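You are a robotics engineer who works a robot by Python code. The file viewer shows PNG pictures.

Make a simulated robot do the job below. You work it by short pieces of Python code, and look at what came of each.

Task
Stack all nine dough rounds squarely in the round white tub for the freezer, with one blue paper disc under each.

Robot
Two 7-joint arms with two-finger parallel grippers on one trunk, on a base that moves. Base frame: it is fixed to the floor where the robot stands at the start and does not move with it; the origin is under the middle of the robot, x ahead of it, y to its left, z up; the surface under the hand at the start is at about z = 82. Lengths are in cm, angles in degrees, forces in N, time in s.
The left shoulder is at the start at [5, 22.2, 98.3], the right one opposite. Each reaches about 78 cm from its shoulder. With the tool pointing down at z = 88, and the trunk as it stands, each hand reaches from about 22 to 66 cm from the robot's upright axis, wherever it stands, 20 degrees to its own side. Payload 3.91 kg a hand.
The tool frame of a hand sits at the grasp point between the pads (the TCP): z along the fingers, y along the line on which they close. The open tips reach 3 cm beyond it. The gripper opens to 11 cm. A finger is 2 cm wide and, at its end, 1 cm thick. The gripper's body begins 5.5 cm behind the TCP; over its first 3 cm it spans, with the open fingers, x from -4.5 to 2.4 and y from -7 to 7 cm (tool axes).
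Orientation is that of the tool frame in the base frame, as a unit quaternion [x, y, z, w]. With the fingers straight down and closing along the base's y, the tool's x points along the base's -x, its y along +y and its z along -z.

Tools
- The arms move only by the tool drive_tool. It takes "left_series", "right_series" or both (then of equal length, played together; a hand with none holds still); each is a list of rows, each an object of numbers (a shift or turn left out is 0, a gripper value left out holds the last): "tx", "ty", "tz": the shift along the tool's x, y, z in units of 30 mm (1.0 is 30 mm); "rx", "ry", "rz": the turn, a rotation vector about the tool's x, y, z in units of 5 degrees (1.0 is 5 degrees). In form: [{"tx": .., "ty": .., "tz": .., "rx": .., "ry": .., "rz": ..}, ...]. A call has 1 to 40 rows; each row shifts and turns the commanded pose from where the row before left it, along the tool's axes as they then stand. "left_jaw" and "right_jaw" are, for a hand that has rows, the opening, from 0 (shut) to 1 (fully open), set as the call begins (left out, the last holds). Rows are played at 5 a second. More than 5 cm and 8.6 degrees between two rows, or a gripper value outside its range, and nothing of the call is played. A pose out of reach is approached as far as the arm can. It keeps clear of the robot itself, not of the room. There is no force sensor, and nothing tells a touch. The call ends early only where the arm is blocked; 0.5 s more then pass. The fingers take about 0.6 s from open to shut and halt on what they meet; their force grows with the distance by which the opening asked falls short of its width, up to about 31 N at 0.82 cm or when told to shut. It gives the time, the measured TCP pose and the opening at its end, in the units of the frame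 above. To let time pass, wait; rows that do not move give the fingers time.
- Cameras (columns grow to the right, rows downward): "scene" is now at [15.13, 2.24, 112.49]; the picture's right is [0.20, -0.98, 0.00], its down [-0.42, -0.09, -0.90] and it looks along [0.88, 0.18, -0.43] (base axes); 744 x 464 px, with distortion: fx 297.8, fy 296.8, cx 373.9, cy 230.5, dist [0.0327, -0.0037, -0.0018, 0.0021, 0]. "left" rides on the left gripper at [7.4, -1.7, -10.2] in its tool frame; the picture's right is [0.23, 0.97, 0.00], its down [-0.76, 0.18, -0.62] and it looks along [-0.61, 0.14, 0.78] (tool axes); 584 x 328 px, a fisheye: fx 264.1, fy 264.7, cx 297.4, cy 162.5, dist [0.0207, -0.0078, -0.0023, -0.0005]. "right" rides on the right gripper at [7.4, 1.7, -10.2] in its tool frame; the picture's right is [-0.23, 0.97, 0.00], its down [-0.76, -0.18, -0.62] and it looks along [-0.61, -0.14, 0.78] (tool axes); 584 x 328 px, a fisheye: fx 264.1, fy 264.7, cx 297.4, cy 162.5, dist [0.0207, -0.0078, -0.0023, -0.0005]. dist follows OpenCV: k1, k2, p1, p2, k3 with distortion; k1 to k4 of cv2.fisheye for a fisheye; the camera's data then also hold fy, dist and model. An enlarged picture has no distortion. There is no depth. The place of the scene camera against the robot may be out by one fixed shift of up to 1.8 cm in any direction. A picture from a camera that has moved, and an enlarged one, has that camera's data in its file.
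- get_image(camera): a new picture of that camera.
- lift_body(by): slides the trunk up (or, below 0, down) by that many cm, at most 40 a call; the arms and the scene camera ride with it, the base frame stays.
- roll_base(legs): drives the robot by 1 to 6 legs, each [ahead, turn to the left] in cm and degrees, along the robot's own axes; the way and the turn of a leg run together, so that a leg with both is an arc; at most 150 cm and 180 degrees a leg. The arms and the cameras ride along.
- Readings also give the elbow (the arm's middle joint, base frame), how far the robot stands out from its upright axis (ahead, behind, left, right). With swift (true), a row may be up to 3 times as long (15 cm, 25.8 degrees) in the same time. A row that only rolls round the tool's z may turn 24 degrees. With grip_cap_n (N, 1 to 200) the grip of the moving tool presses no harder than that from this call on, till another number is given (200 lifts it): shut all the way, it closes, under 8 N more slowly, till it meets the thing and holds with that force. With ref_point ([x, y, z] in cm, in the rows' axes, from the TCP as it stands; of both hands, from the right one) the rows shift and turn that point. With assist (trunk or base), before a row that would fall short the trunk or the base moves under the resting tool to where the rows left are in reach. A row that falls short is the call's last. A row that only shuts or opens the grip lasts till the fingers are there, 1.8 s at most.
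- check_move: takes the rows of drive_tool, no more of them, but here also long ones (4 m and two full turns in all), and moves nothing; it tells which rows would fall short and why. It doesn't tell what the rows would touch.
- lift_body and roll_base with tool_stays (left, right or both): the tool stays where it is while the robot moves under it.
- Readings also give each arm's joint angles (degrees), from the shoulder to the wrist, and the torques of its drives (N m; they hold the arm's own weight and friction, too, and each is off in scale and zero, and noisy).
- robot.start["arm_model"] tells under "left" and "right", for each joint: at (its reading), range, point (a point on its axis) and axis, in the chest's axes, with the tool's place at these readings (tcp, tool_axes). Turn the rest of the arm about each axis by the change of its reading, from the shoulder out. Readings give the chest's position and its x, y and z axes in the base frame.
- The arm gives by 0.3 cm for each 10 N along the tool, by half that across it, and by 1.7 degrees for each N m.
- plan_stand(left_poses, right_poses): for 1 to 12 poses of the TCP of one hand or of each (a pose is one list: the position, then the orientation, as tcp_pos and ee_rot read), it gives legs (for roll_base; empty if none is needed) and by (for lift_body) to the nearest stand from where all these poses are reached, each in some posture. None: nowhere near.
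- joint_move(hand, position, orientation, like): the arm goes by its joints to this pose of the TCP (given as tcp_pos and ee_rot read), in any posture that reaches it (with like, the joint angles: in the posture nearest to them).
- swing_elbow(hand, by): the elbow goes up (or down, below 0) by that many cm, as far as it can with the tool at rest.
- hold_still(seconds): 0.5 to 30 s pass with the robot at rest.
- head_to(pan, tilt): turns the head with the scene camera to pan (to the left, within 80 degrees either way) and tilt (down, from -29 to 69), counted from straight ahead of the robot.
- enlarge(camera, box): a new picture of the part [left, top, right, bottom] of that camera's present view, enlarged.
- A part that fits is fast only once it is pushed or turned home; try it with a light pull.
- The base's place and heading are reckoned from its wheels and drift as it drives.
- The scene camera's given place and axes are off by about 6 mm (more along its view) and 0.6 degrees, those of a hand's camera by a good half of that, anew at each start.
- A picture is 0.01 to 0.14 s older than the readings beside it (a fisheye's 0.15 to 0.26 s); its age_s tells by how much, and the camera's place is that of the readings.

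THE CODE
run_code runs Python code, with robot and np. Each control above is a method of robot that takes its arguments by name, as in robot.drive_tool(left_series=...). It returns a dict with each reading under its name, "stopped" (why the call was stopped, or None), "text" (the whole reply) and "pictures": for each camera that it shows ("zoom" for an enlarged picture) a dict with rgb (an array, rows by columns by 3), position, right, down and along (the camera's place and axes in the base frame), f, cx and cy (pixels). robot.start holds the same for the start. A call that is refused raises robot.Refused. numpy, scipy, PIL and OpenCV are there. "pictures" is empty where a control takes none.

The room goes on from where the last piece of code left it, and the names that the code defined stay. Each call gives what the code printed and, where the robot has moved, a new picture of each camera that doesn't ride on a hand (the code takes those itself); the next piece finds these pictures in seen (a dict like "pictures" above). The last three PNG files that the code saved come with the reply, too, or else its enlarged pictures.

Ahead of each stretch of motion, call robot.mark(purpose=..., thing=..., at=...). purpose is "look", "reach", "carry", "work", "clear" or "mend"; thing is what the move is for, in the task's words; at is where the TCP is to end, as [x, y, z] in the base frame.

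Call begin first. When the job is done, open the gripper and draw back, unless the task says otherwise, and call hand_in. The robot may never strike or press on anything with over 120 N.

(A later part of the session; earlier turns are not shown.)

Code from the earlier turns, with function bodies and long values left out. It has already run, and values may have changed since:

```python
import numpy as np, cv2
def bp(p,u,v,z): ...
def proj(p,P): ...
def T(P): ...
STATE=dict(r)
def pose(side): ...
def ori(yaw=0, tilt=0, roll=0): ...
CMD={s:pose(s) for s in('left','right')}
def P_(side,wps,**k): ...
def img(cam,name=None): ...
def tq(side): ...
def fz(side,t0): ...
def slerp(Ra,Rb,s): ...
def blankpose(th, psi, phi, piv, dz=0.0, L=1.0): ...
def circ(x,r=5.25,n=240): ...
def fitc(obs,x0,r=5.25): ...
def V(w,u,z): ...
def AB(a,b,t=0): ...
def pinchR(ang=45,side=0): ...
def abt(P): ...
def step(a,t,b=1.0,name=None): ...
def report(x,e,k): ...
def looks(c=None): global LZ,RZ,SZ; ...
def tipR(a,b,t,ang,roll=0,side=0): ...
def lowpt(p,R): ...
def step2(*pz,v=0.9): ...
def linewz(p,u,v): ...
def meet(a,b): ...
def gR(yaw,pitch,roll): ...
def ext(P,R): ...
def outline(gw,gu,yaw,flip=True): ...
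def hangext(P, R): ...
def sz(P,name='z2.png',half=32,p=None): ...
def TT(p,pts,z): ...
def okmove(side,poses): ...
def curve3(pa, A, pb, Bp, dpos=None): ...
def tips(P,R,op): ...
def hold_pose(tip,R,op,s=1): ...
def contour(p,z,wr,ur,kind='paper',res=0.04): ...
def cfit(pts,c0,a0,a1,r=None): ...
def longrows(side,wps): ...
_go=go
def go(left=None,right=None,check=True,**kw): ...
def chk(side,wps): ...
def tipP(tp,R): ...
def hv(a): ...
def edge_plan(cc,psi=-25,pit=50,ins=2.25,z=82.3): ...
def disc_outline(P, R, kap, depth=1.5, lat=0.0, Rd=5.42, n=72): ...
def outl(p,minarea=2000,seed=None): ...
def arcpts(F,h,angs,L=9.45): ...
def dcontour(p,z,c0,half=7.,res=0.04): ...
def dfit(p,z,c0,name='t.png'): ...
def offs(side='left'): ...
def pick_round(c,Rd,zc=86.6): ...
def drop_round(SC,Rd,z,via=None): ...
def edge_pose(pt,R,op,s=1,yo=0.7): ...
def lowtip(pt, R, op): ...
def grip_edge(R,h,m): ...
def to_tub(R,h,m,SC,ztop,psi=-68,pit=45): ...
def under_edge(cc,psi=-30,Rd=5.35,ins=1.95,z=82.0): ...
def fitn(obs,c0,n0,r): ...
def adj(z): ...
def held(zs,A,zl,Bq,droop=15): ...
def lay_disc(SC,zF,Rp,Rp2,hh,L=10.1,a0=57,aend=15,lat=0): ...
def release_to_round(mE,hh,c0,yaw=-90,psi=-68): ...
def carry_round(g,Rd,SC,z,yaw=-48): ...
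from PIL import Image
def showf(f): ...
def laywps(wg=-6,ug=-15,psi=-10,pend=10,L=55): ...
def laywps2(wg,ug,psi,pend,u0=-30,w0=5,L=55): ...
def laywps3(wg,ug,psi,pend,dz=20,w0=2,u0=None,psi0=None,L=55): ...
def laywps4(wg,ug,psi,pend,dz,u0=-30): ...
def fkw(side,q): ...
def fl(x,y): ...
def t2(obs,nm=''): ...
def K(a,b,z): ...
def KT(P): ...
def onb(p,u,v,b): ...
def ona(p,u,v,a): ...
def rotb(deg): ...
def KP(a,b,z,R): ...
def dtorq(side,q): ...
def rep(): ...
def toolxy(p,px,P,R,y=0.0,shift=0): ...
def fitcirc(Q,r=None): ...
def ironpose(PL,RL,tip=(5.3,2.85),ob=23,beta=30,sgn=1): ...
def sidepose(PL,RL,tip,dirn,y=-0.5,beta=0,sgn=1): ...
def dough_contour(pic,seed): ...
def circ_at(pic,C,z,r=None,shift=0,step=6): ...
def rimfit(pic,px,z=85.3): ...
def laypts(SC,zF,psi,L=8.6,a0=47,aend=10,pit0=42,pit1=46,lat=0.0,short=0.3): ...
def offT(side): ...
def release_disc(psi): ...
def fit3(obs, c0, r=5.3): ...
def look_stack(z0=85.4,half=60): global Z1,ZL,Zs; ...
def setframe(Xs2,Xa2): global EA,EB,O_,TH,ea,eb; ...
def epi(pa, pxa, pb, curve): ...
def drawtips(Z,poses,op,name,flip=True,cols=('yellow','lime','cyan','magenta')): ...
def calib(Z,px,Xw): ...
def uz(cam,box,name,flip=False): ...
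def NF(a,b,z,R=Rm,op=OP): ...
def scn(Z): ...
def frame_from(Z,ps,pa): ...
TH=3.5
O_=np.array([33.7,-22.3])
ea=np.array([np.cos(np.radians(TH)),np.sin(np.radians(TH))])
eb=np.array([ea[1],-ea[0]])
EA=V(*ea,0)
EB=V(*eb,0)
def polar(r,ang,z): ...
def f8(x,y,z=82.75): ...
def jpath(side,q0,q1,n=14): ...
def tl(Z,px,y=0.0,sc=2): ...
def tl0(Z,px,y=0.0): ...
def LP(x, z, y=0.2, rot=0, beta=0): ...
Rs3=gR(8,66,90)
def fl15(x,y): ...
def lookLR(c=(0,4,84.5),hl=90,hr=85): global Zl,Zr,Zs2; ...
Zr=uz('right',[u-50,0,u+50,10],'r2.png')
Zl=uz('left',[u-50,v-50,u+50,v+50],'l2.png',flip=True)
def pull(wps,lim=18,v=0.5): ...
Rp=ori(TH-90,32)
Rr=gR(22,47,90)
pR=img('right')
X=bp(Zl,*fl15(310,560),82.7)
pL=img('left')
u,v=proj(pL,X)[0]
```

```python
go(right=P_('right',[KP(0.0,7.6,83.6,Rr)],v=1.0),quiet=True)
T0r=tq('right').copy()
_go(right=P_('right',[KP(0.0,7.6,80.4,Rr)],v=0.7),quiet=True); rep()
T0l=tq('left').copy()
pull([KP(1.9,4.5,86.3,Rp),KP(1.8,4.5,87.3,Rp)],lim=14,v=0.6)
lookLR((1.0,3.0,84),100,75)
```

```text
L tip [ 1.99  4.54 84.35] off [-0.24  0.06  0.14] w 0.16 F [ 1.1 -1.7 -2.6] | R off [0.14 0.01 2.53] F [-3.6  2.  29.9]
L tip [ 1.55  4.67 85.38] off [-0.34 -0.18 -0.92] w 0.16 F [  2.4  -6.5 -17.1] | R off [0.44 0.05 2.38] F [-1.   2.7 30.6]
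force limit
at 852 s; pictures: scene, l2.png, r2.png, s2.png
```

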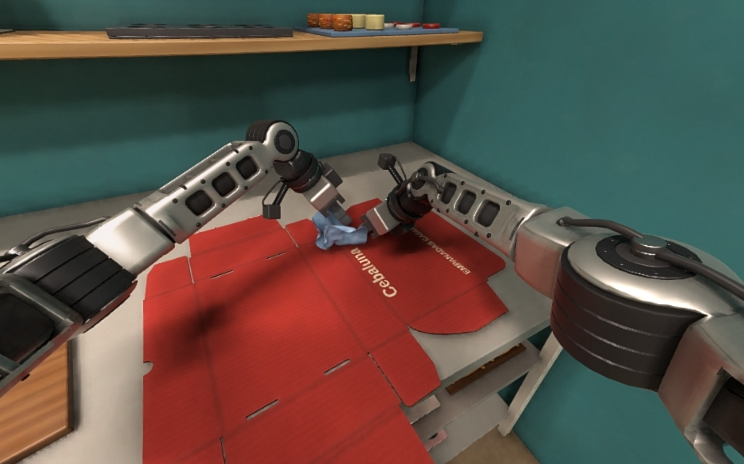

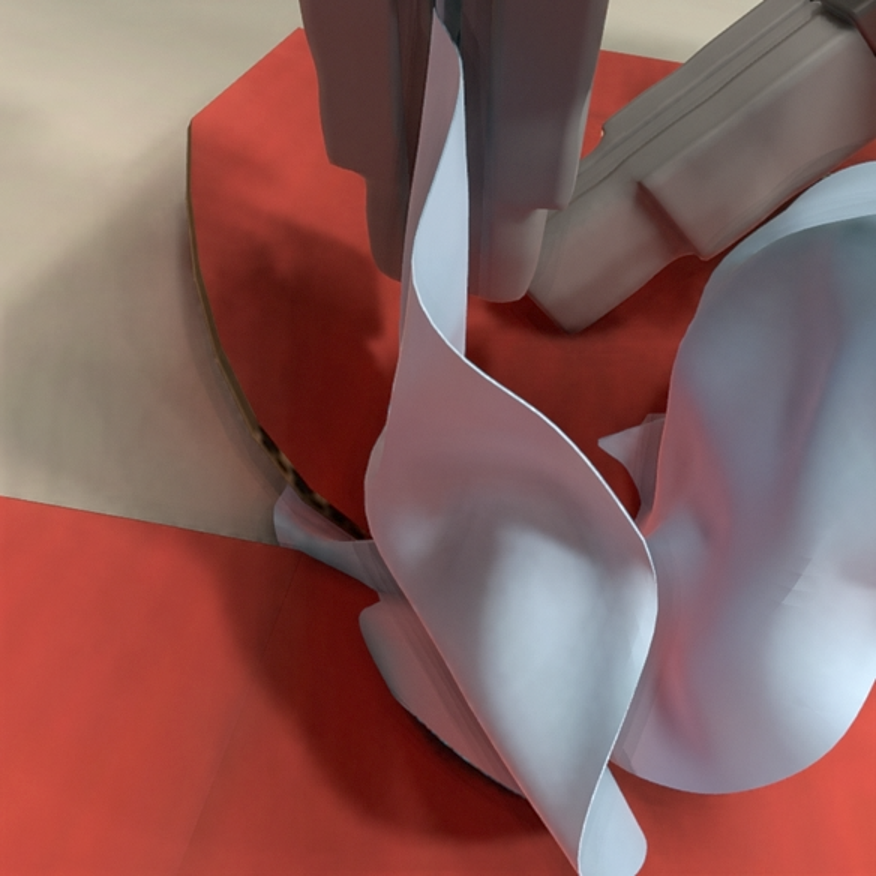

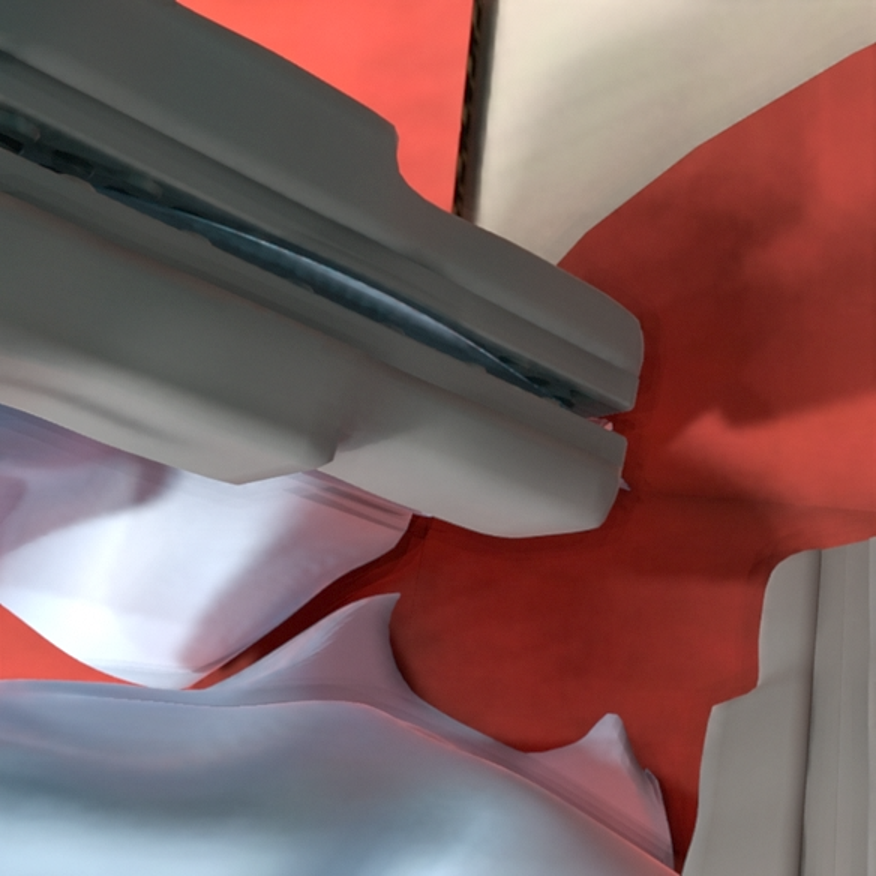

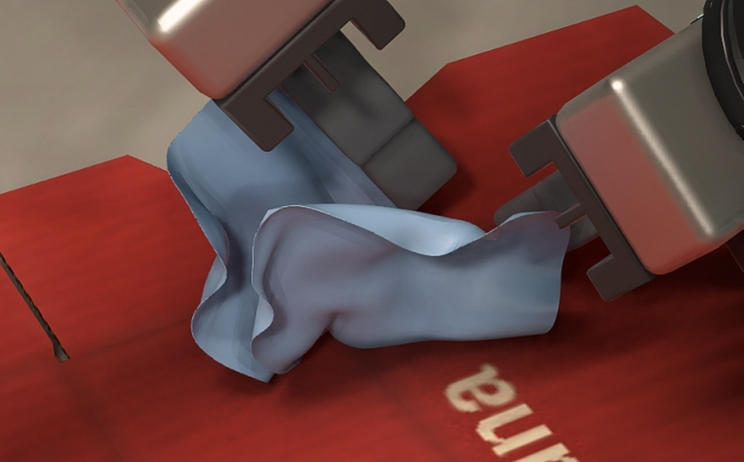

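```python
_go(right=P_('right',[KP(0.0,7.6,79.7,Rr)],v=0.5),quiet=True); rep()
pull([KP(1.8,4.6,z,Rp) for z in (86.9,87.5,88.1,88.7,89.2)],lim=36,v=0.5)
lookLR((1.0,3.0,84),100,75)
```

```text
L tip [ 1.54  4.55 85.61] off [-0.35 -0.07 -0.68] w 0.16 F [  1.3  -3.9 -13.8] | R off [ 0.86 -0.44  3.14] F [15.5 -1.8 35.6]
L tip [ 1.56  4.67 85.71] off [-0.23 -0.09 -1.18] w 0.16 F [  1.3  -1.4 -20. ] | R off [ 0.72 -0.37  3.17] F [16.7 -1.5 35.4]
L tip [ 1.41  4.6  85.88] off [-0.38 -0.05 -1.6 ] w 0.16 F [  3.9  -4.2 -26.8] | R off [ 0.77 -0.39  3.19] F [17.6 -1.4 35.1]
L tip [ 1.43  4.48 86.02] off [-0.35  0.06 -2.05] w 0.16 F [  4.   -3.4 -32.8] | R off [ 0.89 -0.36  3.27] F [17.9 -1.5 35.9]
STOPPED stopped in row 3 (right hand): the arm was blocked; the commanded pose is now the measured one
time_s: 856.9
left_tcp_pos: [80.35, -7.8, 88.55]
left_ee_rot: [0.582, 0.769, -0.162, 0.211]
left_width: 0.16
left_joint angles: [64.4, 31.3, -46.5, 68.2, 69.7, -78.4, -22.4]
left_joint torques: [16.66, 1.61, 5.74, 4.45, 0.32, 1.04, 0.05]
left_elbow: [59.02, 22.09, 97.57]
right_tcp_pos: [79.6, -14.14, 85.31]
right_ee_rot: [0.876, 0.271, 0.384, -0.111]
right_width: 0.0
right_joint angles: [82.0, -16.8, -105.5, 15.2, -46.3, 40.8, -47.9]
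right_joint torques: [8.33, 0.77, 0.06, -1.63, -0.08, 0.15, -0.04]
right_elbow: [39.33, -21.87, 103.03]
left joints allow a turn about the tool's z of: [150.0, -240.0]
trunk travel left (down, up): [-32.0, 16.3]
robot x, y, heading: [15.99, 3.77, -27.8]
stands out: [68.1, 29.3, 43.7, 29.3]
chest position: [16.23, 3.57, 107.76]
chest axes: [[0.8851, -0.4653, 0.0006], [0.4653, 0.8851, -0.0002], [-0.0004, 0.0004, 1.0]]
head pan, tilt: [12.1, 36.0]
stopped in row 3 (right hand): the arm was blocked; the commanded pose is now the measured one
L tip [ 1.58  4.43 85.97] off [0. 0. 0.] w 0.16 F [-0.8  1.  -3.2] | R off [ 1.11 -0.47  3.42] F [ 0.9 -0.6  4.5]
L tip [ 1.74  4.52 88.98] off [-0.06  0.06 -0.21] w 0.16 F [  2.7  -1.7 -24.8] | R off [ 1.41 -0.92  5.02] F [ 7.8 -1.3 23.8]
at 859 s; pictures: scene, l2.png, r2.png, s2.png
```

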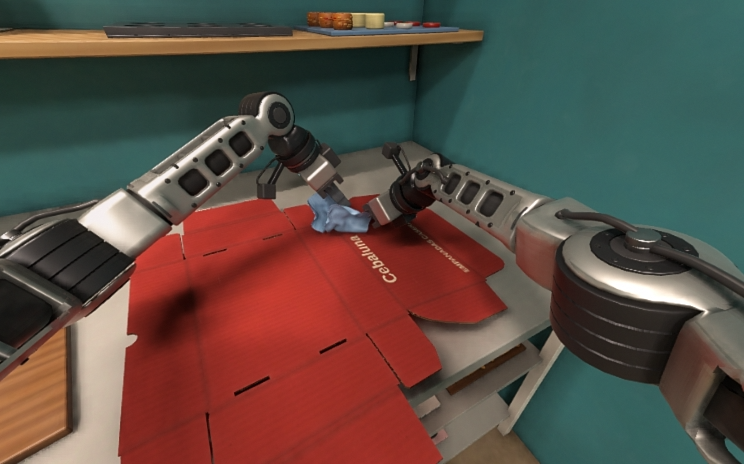

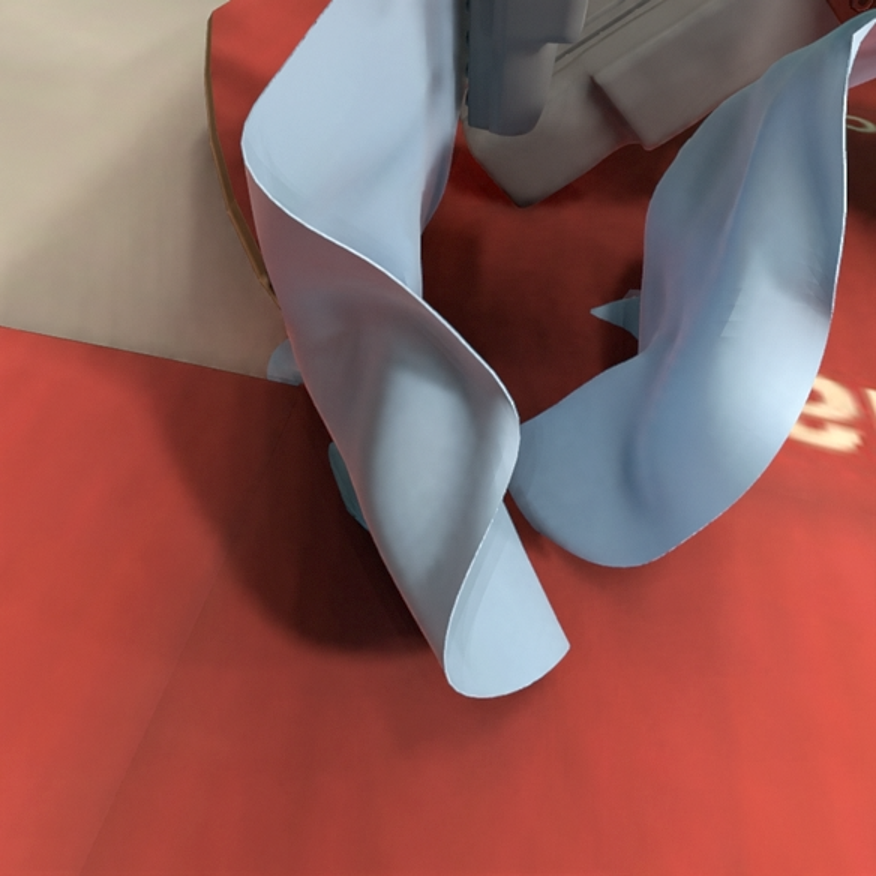

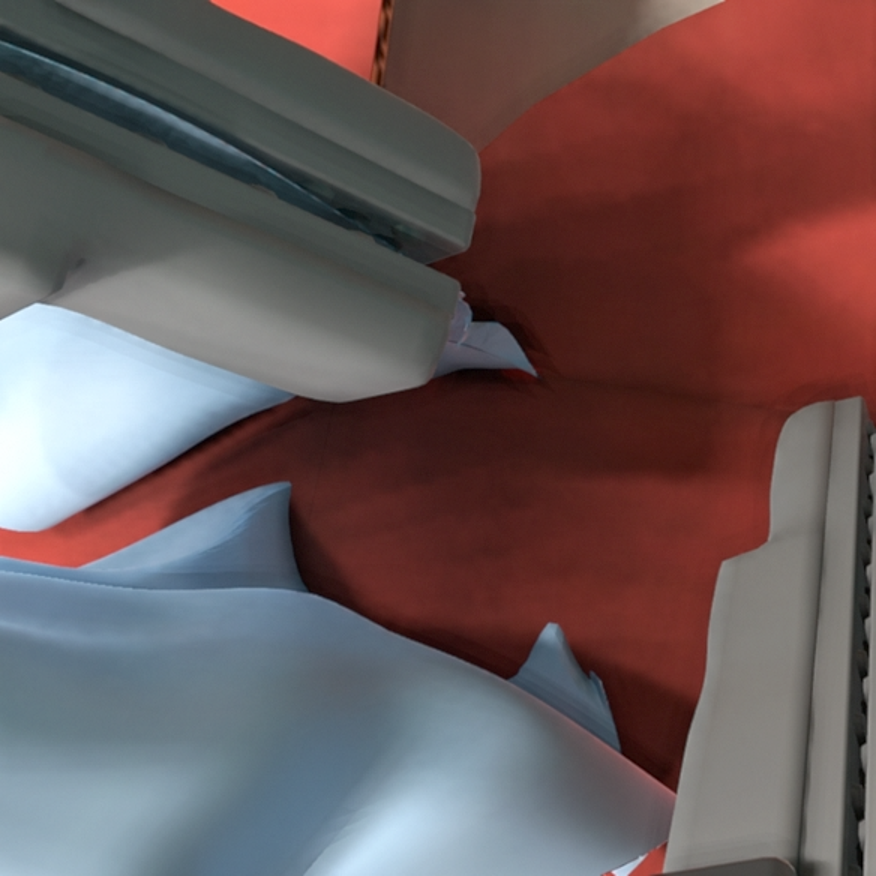

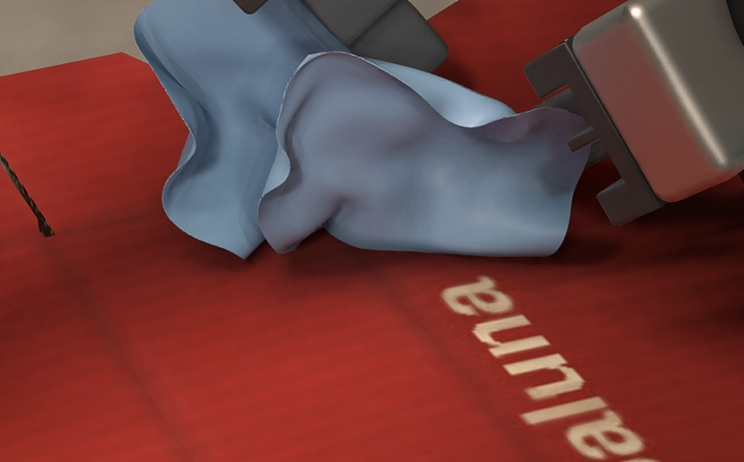

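```python
_go(left=P_('left',[KP(1.8,4.4,83.6,Rp)],v=0.9),quiet=True)
CMD['right']=pose('right'); rep()
lookLR((1.0,3.0,84),110,85)
```

```text
L tip [ 1.76  4.28 84.43] off [-0.05  0.11  0.84] w 0.16 F [-0.  -1.   2.5] | R off [0. 0. 0.] F [-2.1 -0.5  4. ]
at 861 s; pictures: scene, l2.png, r2.png, s2.png
```

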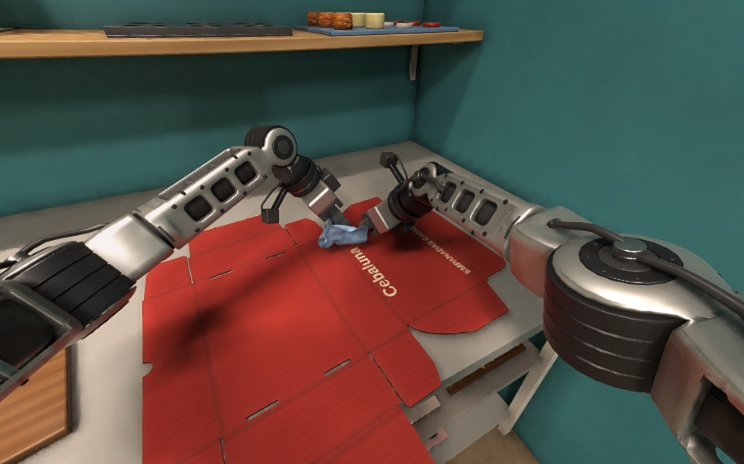

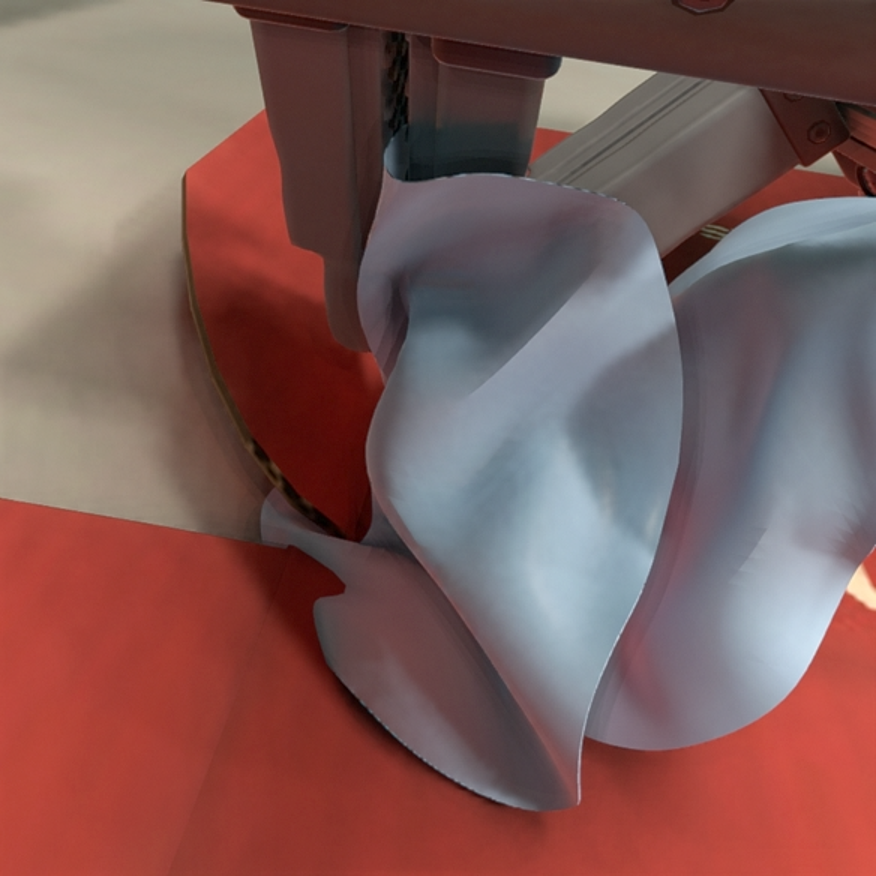

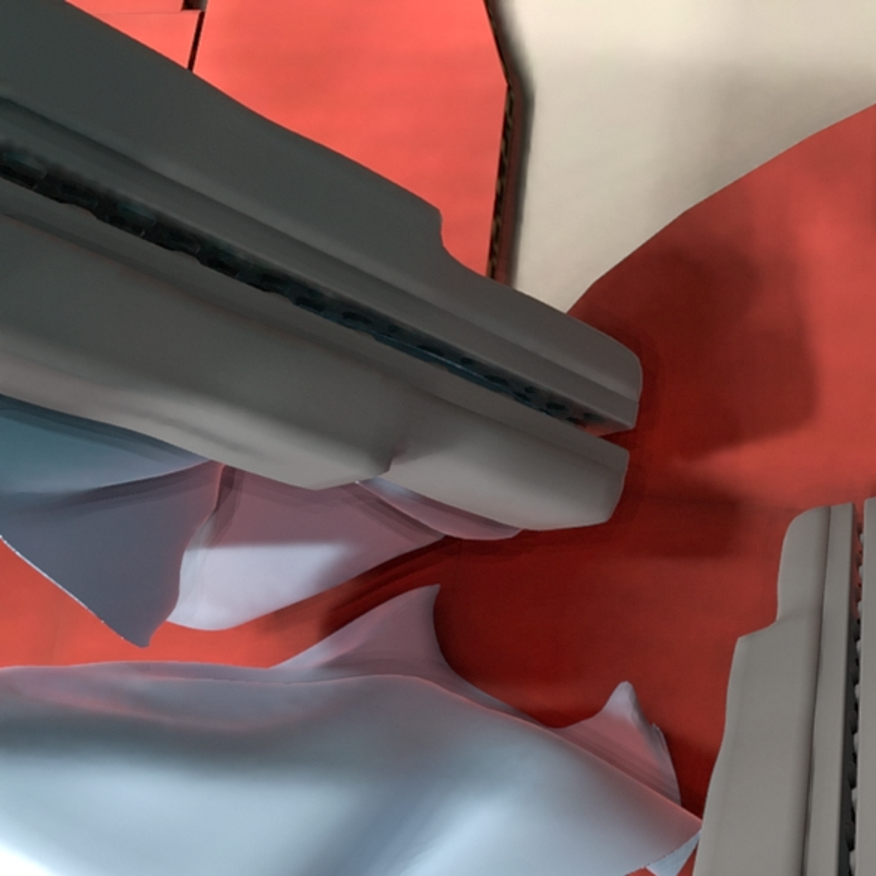

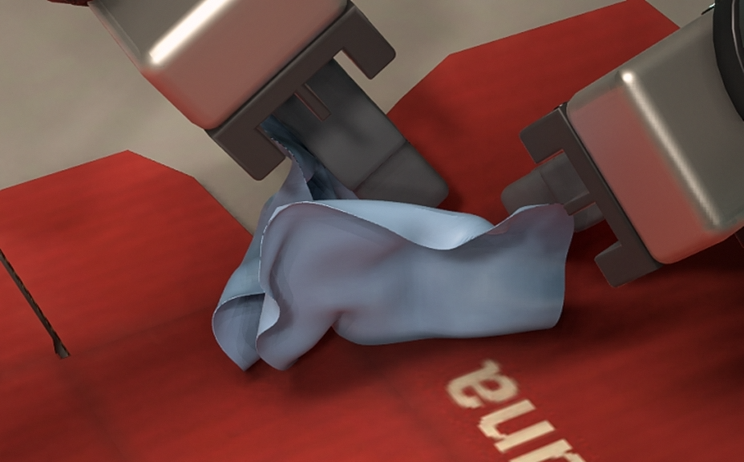

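```python
CMD['left']=pose('left'); T0l=tq('left').copy(); T0r=tq('right').copy()
cr=KT(CMD['right'][0]+3*CMD['right'][1][:,2]); print(cr)
_go(right=P_('right',[KP(cr[0]-0.3,cr[1]+0.2,81.2,Rr)],v=0.6),quiet=True); rep()
def pull(wps,lim=18,v=0.5):
    for w in wps:
        r=_go(left=P_('left',[w],v=v),quiet=True); rep()
        if r.get('stopped') or np.linalg.norm(fz('left',T0l))>lim: print('limit'); break
pull([KP(2.5,2.3,84.3,Rp),KP(2.9,1.2,84.3,Rp),KP(3.2,0.2,84.3,Rp),KP(3.5,-0.8,84.3,Rp)],lim=10,v=0.6)
lookLR((1.5,1.5,84),110,85)
```

```text
[ 1.24  8.13 83.16]
L tip [ 1.71  4.38 84.6 ] off [-0.04 -0.1   0.17] w 0.16 F [-0.8  2.6  0. ] | R off [-0.16  0.02  1.56] F [ 5.1 -0.3  9.4]
L tip [ 2.54  2.16 84.12] off [ 0.03  0.13 -0.17] w 0.16 F [-1.  -0.9 -1.4] | R off [-0.15  0.    1.56] F [ 5.9 -0.2  8.5]
L tip [ 2.76  1.31 84.23] off [-0.14 -0.11 -0.07] w 0.16 F [ 1.1 -6.5 -3.7] | R off [-0.13 -0.03  1.56] F [ 6.  -0.6  9.1]
L tip [ 3.08  0.43 84.12] off [-0.1  -0.23 -0.18] w 0.16 F [ 0.4 -7.5 -4.4] | R off [-0.13 -0.03  1.56] F [ 6.5 -0.4  8.4]
L tip [ 3.28 -0.55 84.09] off [-0.21 -0.25 -0.21] w 0.16 F [ 0.1 -7.3 -3.6] | R off [-0.13 -0.03  1.56] F [ 6.3 -0.4  8.5]
at 867 s; pictures: scene, l2.png, r2.png, s2.png
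```

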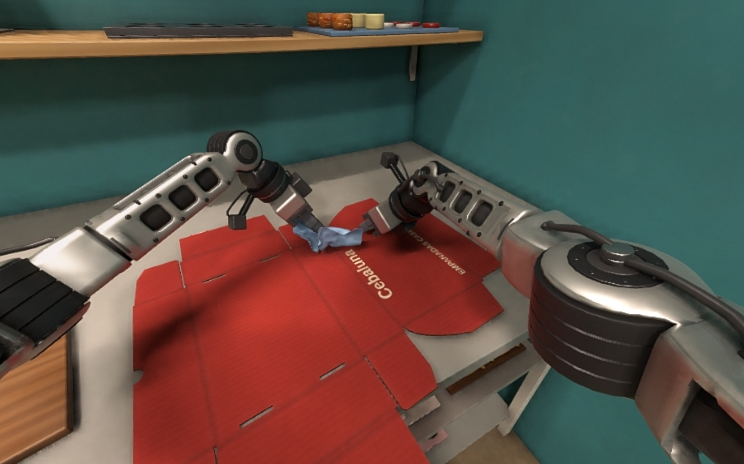

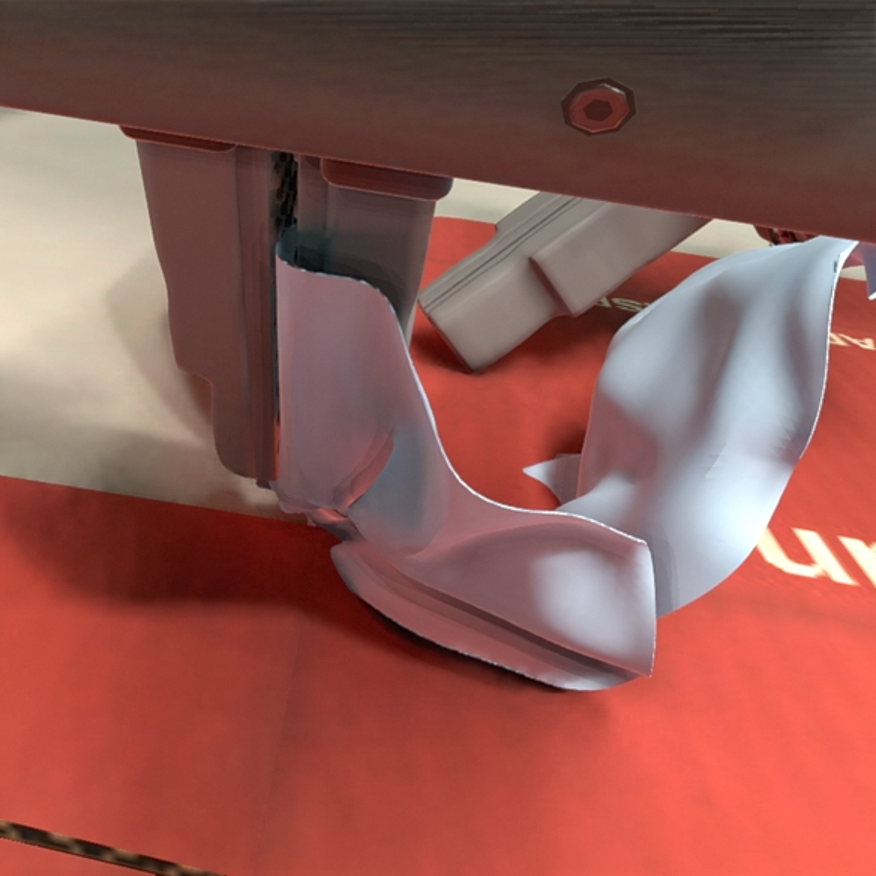

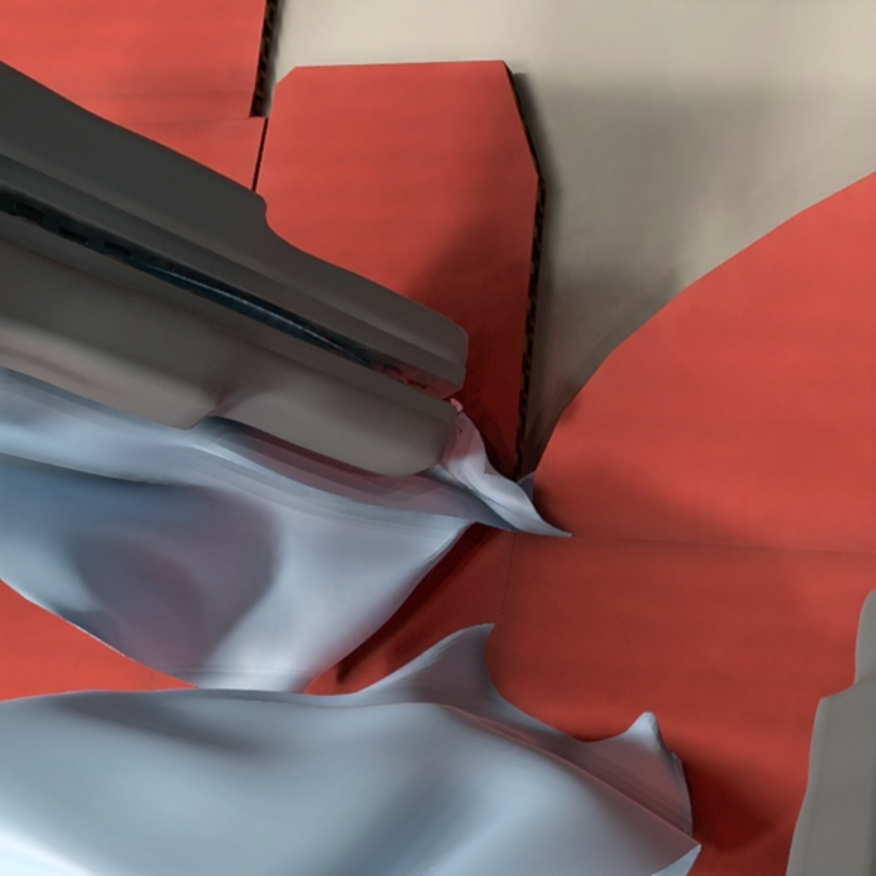

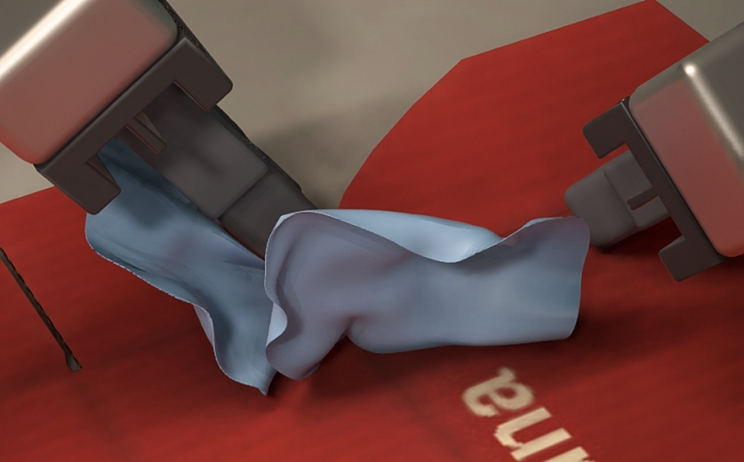

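```python
_go(right=P_('right',[KP(cr[0]-0.4,cr[1]+0.2,80.5,Rr)],v=0.6),quiet=True); rep()
pull([KP(4.1,-1.5,84.5,Rp),KP(4.8,-2.1,84.8,Rp)],lim=14,v=0.5)
lookLR((1.5,0,84),110,85)
```

```text
L tip [ 3.28 -0.66 84.18] off [-0.21 -0.15 -0.12] w 0.16 F [ 0.5 -7.1 -4.4] | R off [-0.09 -0.18  2.33] F [10.3 -1.2 15.5]
L tip [ 3.66 -1.32 84.31] off [-0.41 -0.19 -0.19] w 0.17 F [-2.1 -9.9 -5.6] | R off [0.01 0.   2.41] F [12.1 -0.1 14.7]
L tip [ 4.3  -1.81 84.46] off [-0.45 -0.3  -0.35] w 0.17 F [-4.3 -6.8 -6.2] | R off [0.01 0.01 2.41] F [12.6 -0.1 14.7]
at 872 s; pictures: scene, l2.png, r2.png, s2.png
```

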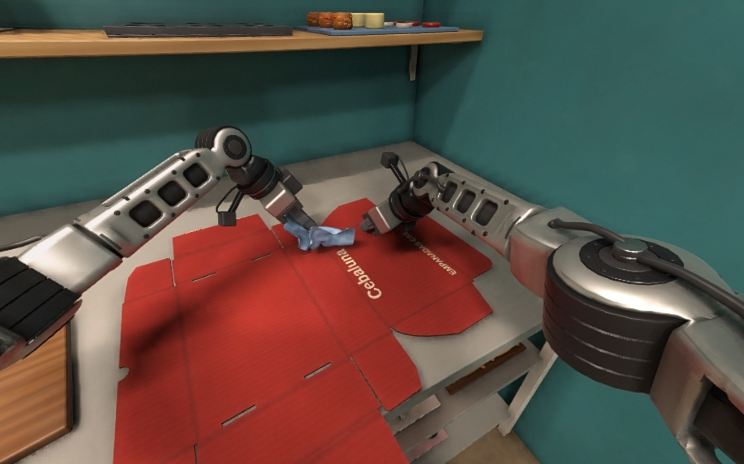

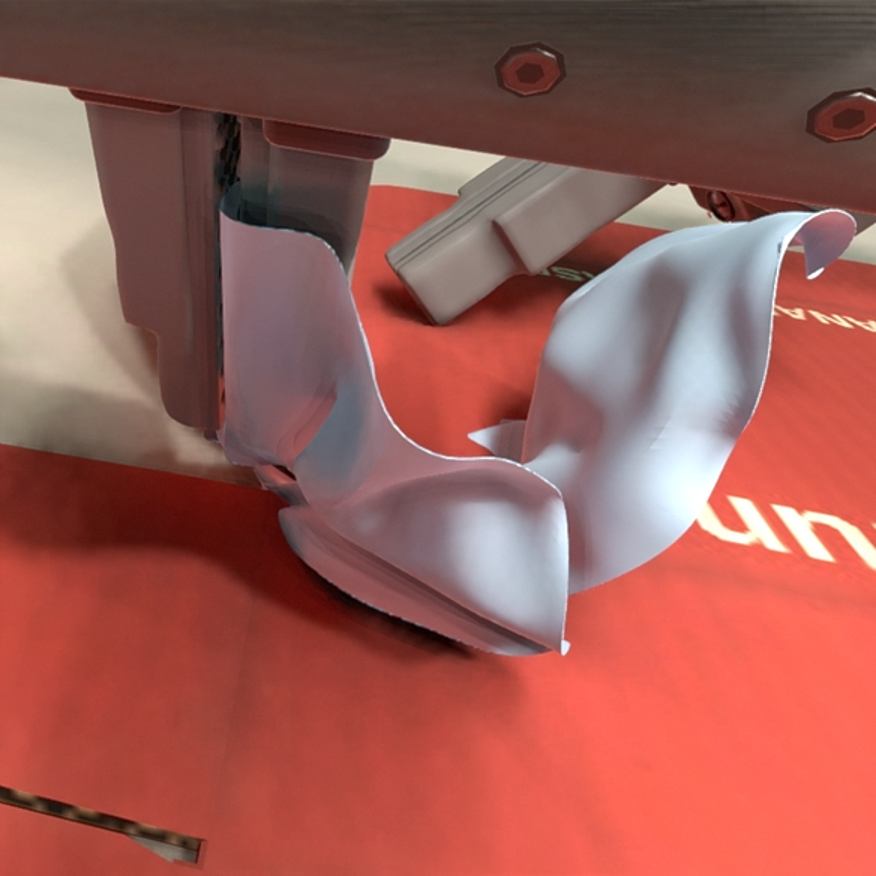

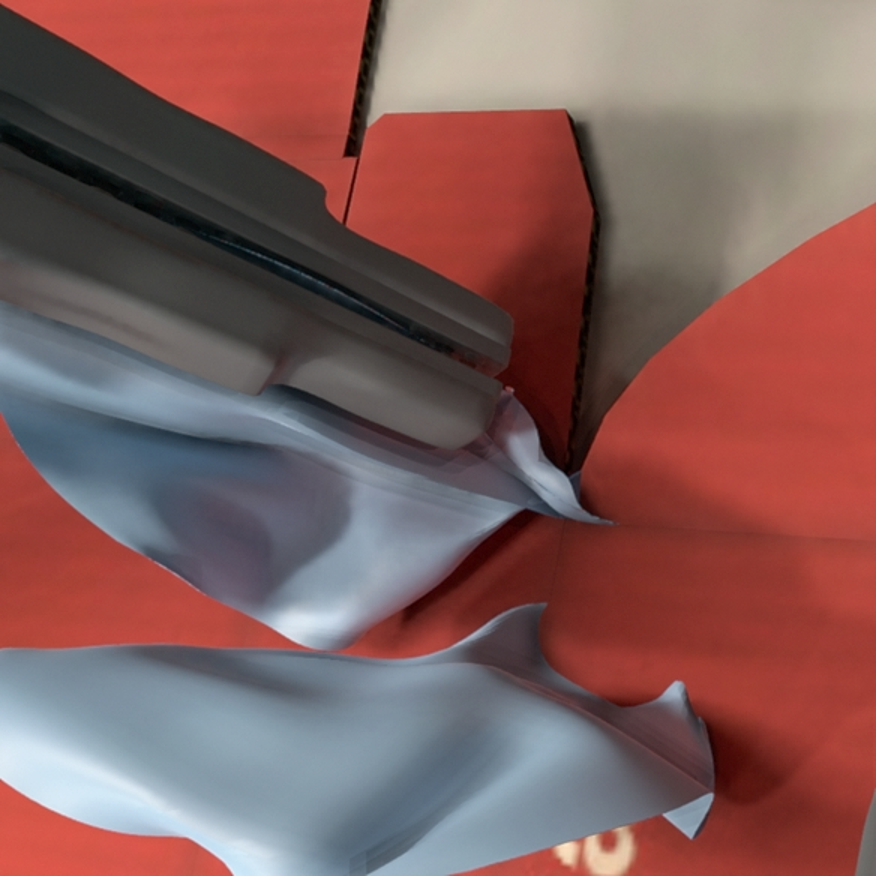

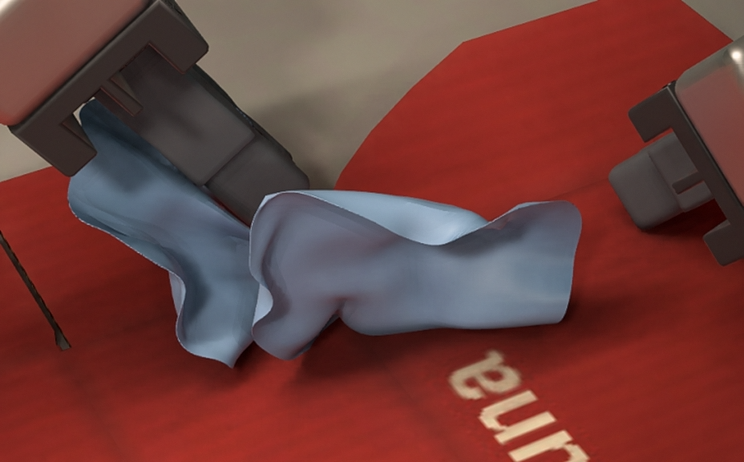

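```python
ap=bp(Zr,563/1.5,519/1.5,82.65); cr2=bp(Zr,860/1.5,540/1.5,82.65); print(T(ap),T(cr2))
def setK(ap,cr2):
    global TH,O_,ea,eb,EA,EB
    O_=T(ap)[:2]; eb=(T(cr2)-T(ap))[:2]; eb/=np.linalg.norm(eb); ea=np.array([-eb[1],eb[0]]); TH=np.degrees(np.arctan2(ea[1],ea[0])); EA=V(*ea,0); EB=V(*eb,0); print(O_,TH)
setK(ap,cr2); rep()
print(KT(bp(Zr,612/1.5,522/1.5,82.65)),KT(bp(Zr,545/1.5,604/1.5,82.65)),KT(bp(Zr,597/1.5,215/1.5,82.65)))
cr=KT(CMD['right'][0]+3*CMD['right'][1][:,2]); print(cr)
for yaw,pit,ab in [(8,66,(-10,15)),(0,66,(-10,15)),(0,66,(-11,14)),(8,64,(-11,14)),(0,68,(-12,15))]:
    R_=gR(yaw,pit,90)
    pr=P_('right',[KP(cr[0]-1,cr[1]+0.5,84.5,Rr),KP(*ab,85,R_),KP(*ab,80.2,R_)],v=2.2,blend=1)
    print(yaw,pit,T(K(*ab,0))[:2].round(1),chk('right',pr)[:140])
```

```text
[ 35.1  -21.23  82.65] [ 35.62 -27.54  82.65]
[ 35.1  -21.23] 4.642865109001022
L tip [ 2.17 -0.55 84.46] off [-0.45 -0.3  -0.35] w 0.17 F [-4.3 -6.8 -6.2] | R off [0.01 0.01 2.41] F [12.6 -0.1 14.7]
[ 0.01  1.1  82.65] [-1.78 -0.03 82.65] [ 6.71 -0.59 82.65]
[-1.6   9.49 80.5 ]
8 66 [ 26.4 -37. ] every row is in reach
0 66 [ 26.4 -37. ] every row is in reach
0 66 [ 25.3 -36.1] every row is in reach
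8 64 [ 25.3 -36.1] every row is in reach
0 68 [ 24.4 -37.2] every row is in reach
at 877 s; pictures: scene
```

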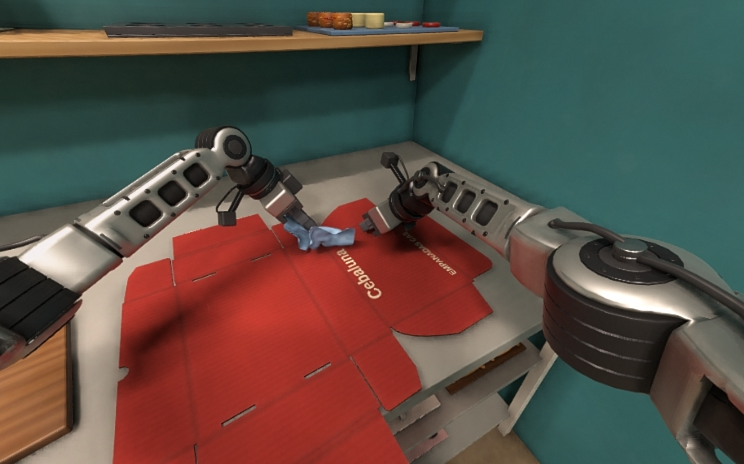

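```python
_go(left=P_('left',[KP(1.9,-0.2,84.4,Rp)],v=0.5),quiet=True)
Rs4=gR(2,67,90)
go(right=P_('right',[KP(cr[0]-0.7,cr[1]+0.5,84.3,Rr),KP(-10.5,14,85,Rs4),KP(-10.5,14,83.3,Rs4)],v=2.2,blend=1),rj=6,quiet=True)
T0l=tq('left').copy(); T0r=tq('right').copy()
_go(right=P_('right',[KP(-10.5,14,80.2,Rs4)],v=0.7),quiet=True); rep(); print(STATE['right_joint angles'])
pull([KP(2.7,-1.0,84.6,Rp),KP(3.3,-1.8,84.8,Rp),KP(3.9,-2.6,85.0,Rp)],lim=17,v=0.5)
lookLR((0.5,0,84),110,85)
```

```text
L tip [ 1.78 -0.47 84.48] off [-0.14  0.27  0.08] w 0.16 F [ 0.2  0.3 -0.6] | R off [-0.37  0.23  2.45] F [-2.6  4.6 22.7]
[99.8, -4.3, -127.4, 49.7, -57.1, 43.6, 3.0]
L tip [ 2.27 -0.76 84.43] off [-0.37 -0.25 -0.18] w 0.17 F [-3.4 -8.  -4. ] | R off [-0.1   0.26  2.39] F [ 3.4  5.1 21.5]
L tip [ 3.02 -1.59 84.61] off [-0.23 -0.21 -0.2 ] w 0.17 F [-1.4 -7.3 -4.5] | R off [0.03 0.39 2.44] F [ 8.1  5.5 21.3]
L tip [ 3.2  -2.15 84.59] off [-0.61 -0.46 -0.43] w 0.17 F [ -4.7 -14.6  -6.3] | R off [0.03 0.39 2.46] F [ 8.   6.5 22.2]
at 890 s; pictures: scene, l2.png, r2.png, s2.png
```

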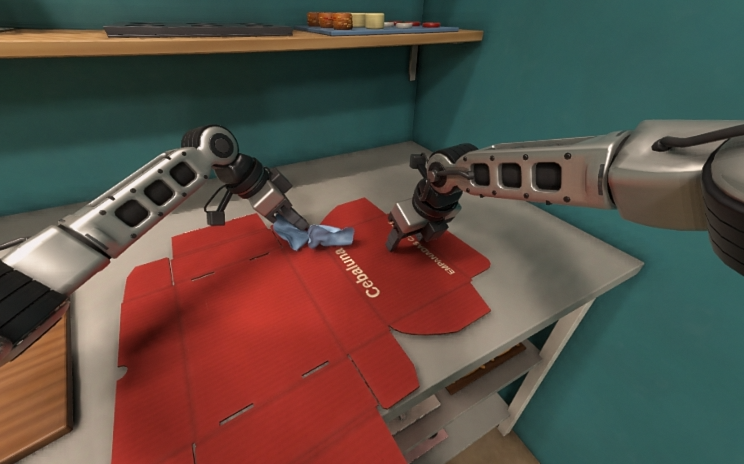

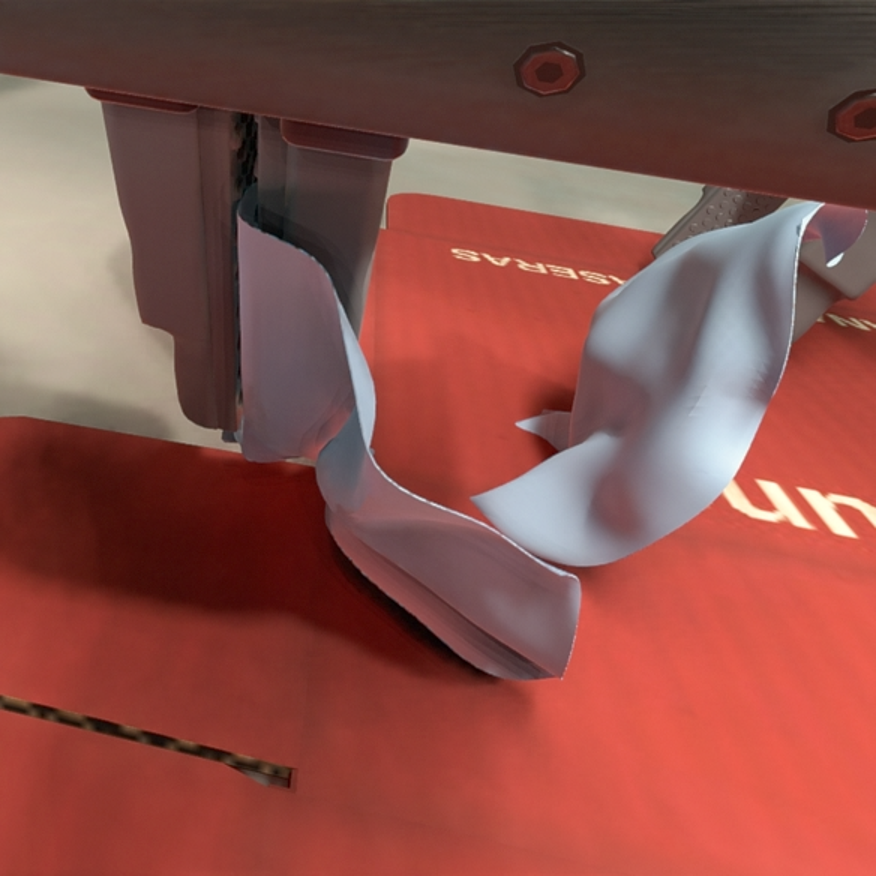

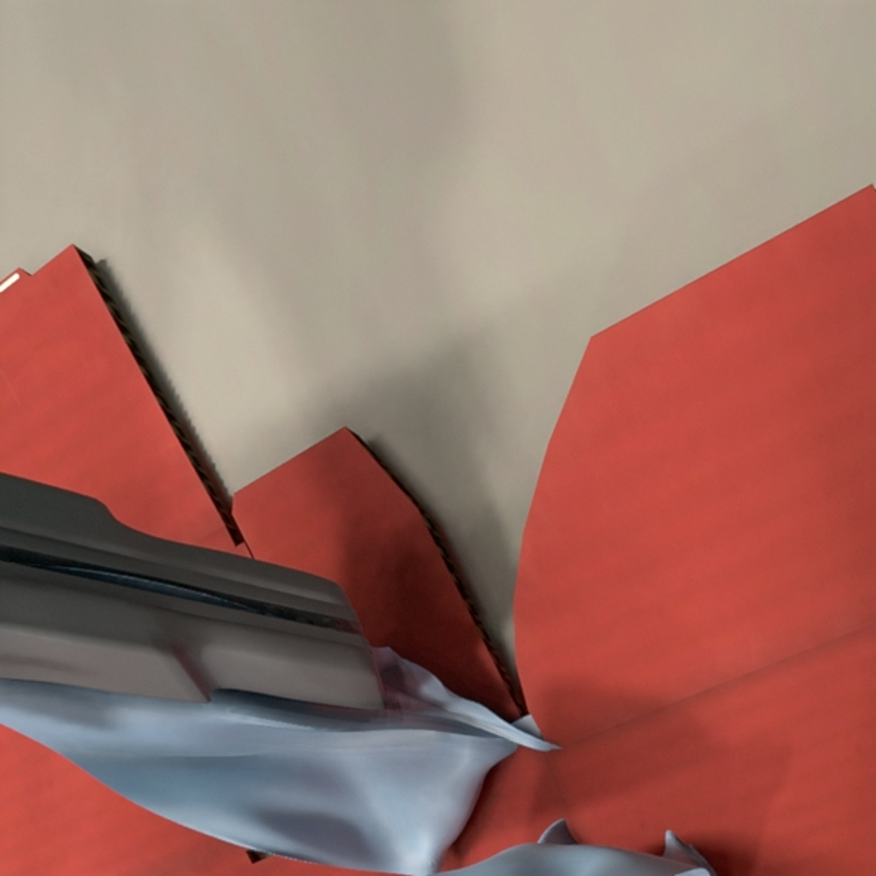

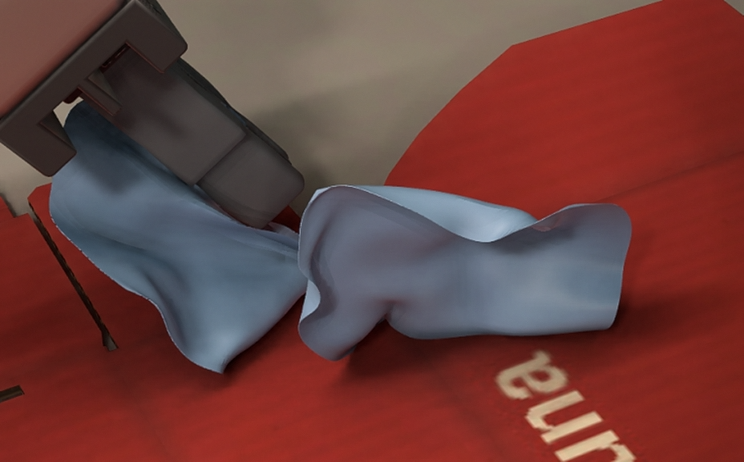

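```python
def rootzoom(c=(0.3,0,82.8)):
    global Zr
    pR=img('right'); u,v=proj(pR,K(*c))[0]
    h=45+max(0,-v)*1.1
    Zr=uz('right',[max(u-h,0),max(v-h,0),u+h,max(v+min(h,v),10)],'r2.png'); Image.open('r2.png').resize((876,876),Image.BICUBIC).save('r2.png')
pull([KP(4.4,-3.1,85.2,Rp),KP(4.9,-3.5,85.4,Rp)],lim=22,v=0.5)
lookLR((0.5,0,84),110,85); rootzoom()
```

```text
L tip [ 3.46 -2.35 84.73] off [-0.81 -0.77 -0.5 ] w 0.17 F [ -7.  -17.5  -8.5] | R off [0.2  0.62 2.28] F [12.8  8.8 21.7]
L tip [ 3.99 -2.55 84.9 ] off [-0.75 -0.96 -0.53] w 0.17 F [-11.4 -17.2  -7.7] | R off [0.29 0.74 2.55] F [13.7 10.1 22.2]
limit
at 893 s; pictures: scene, l2.png, s2.png, r2.png
```

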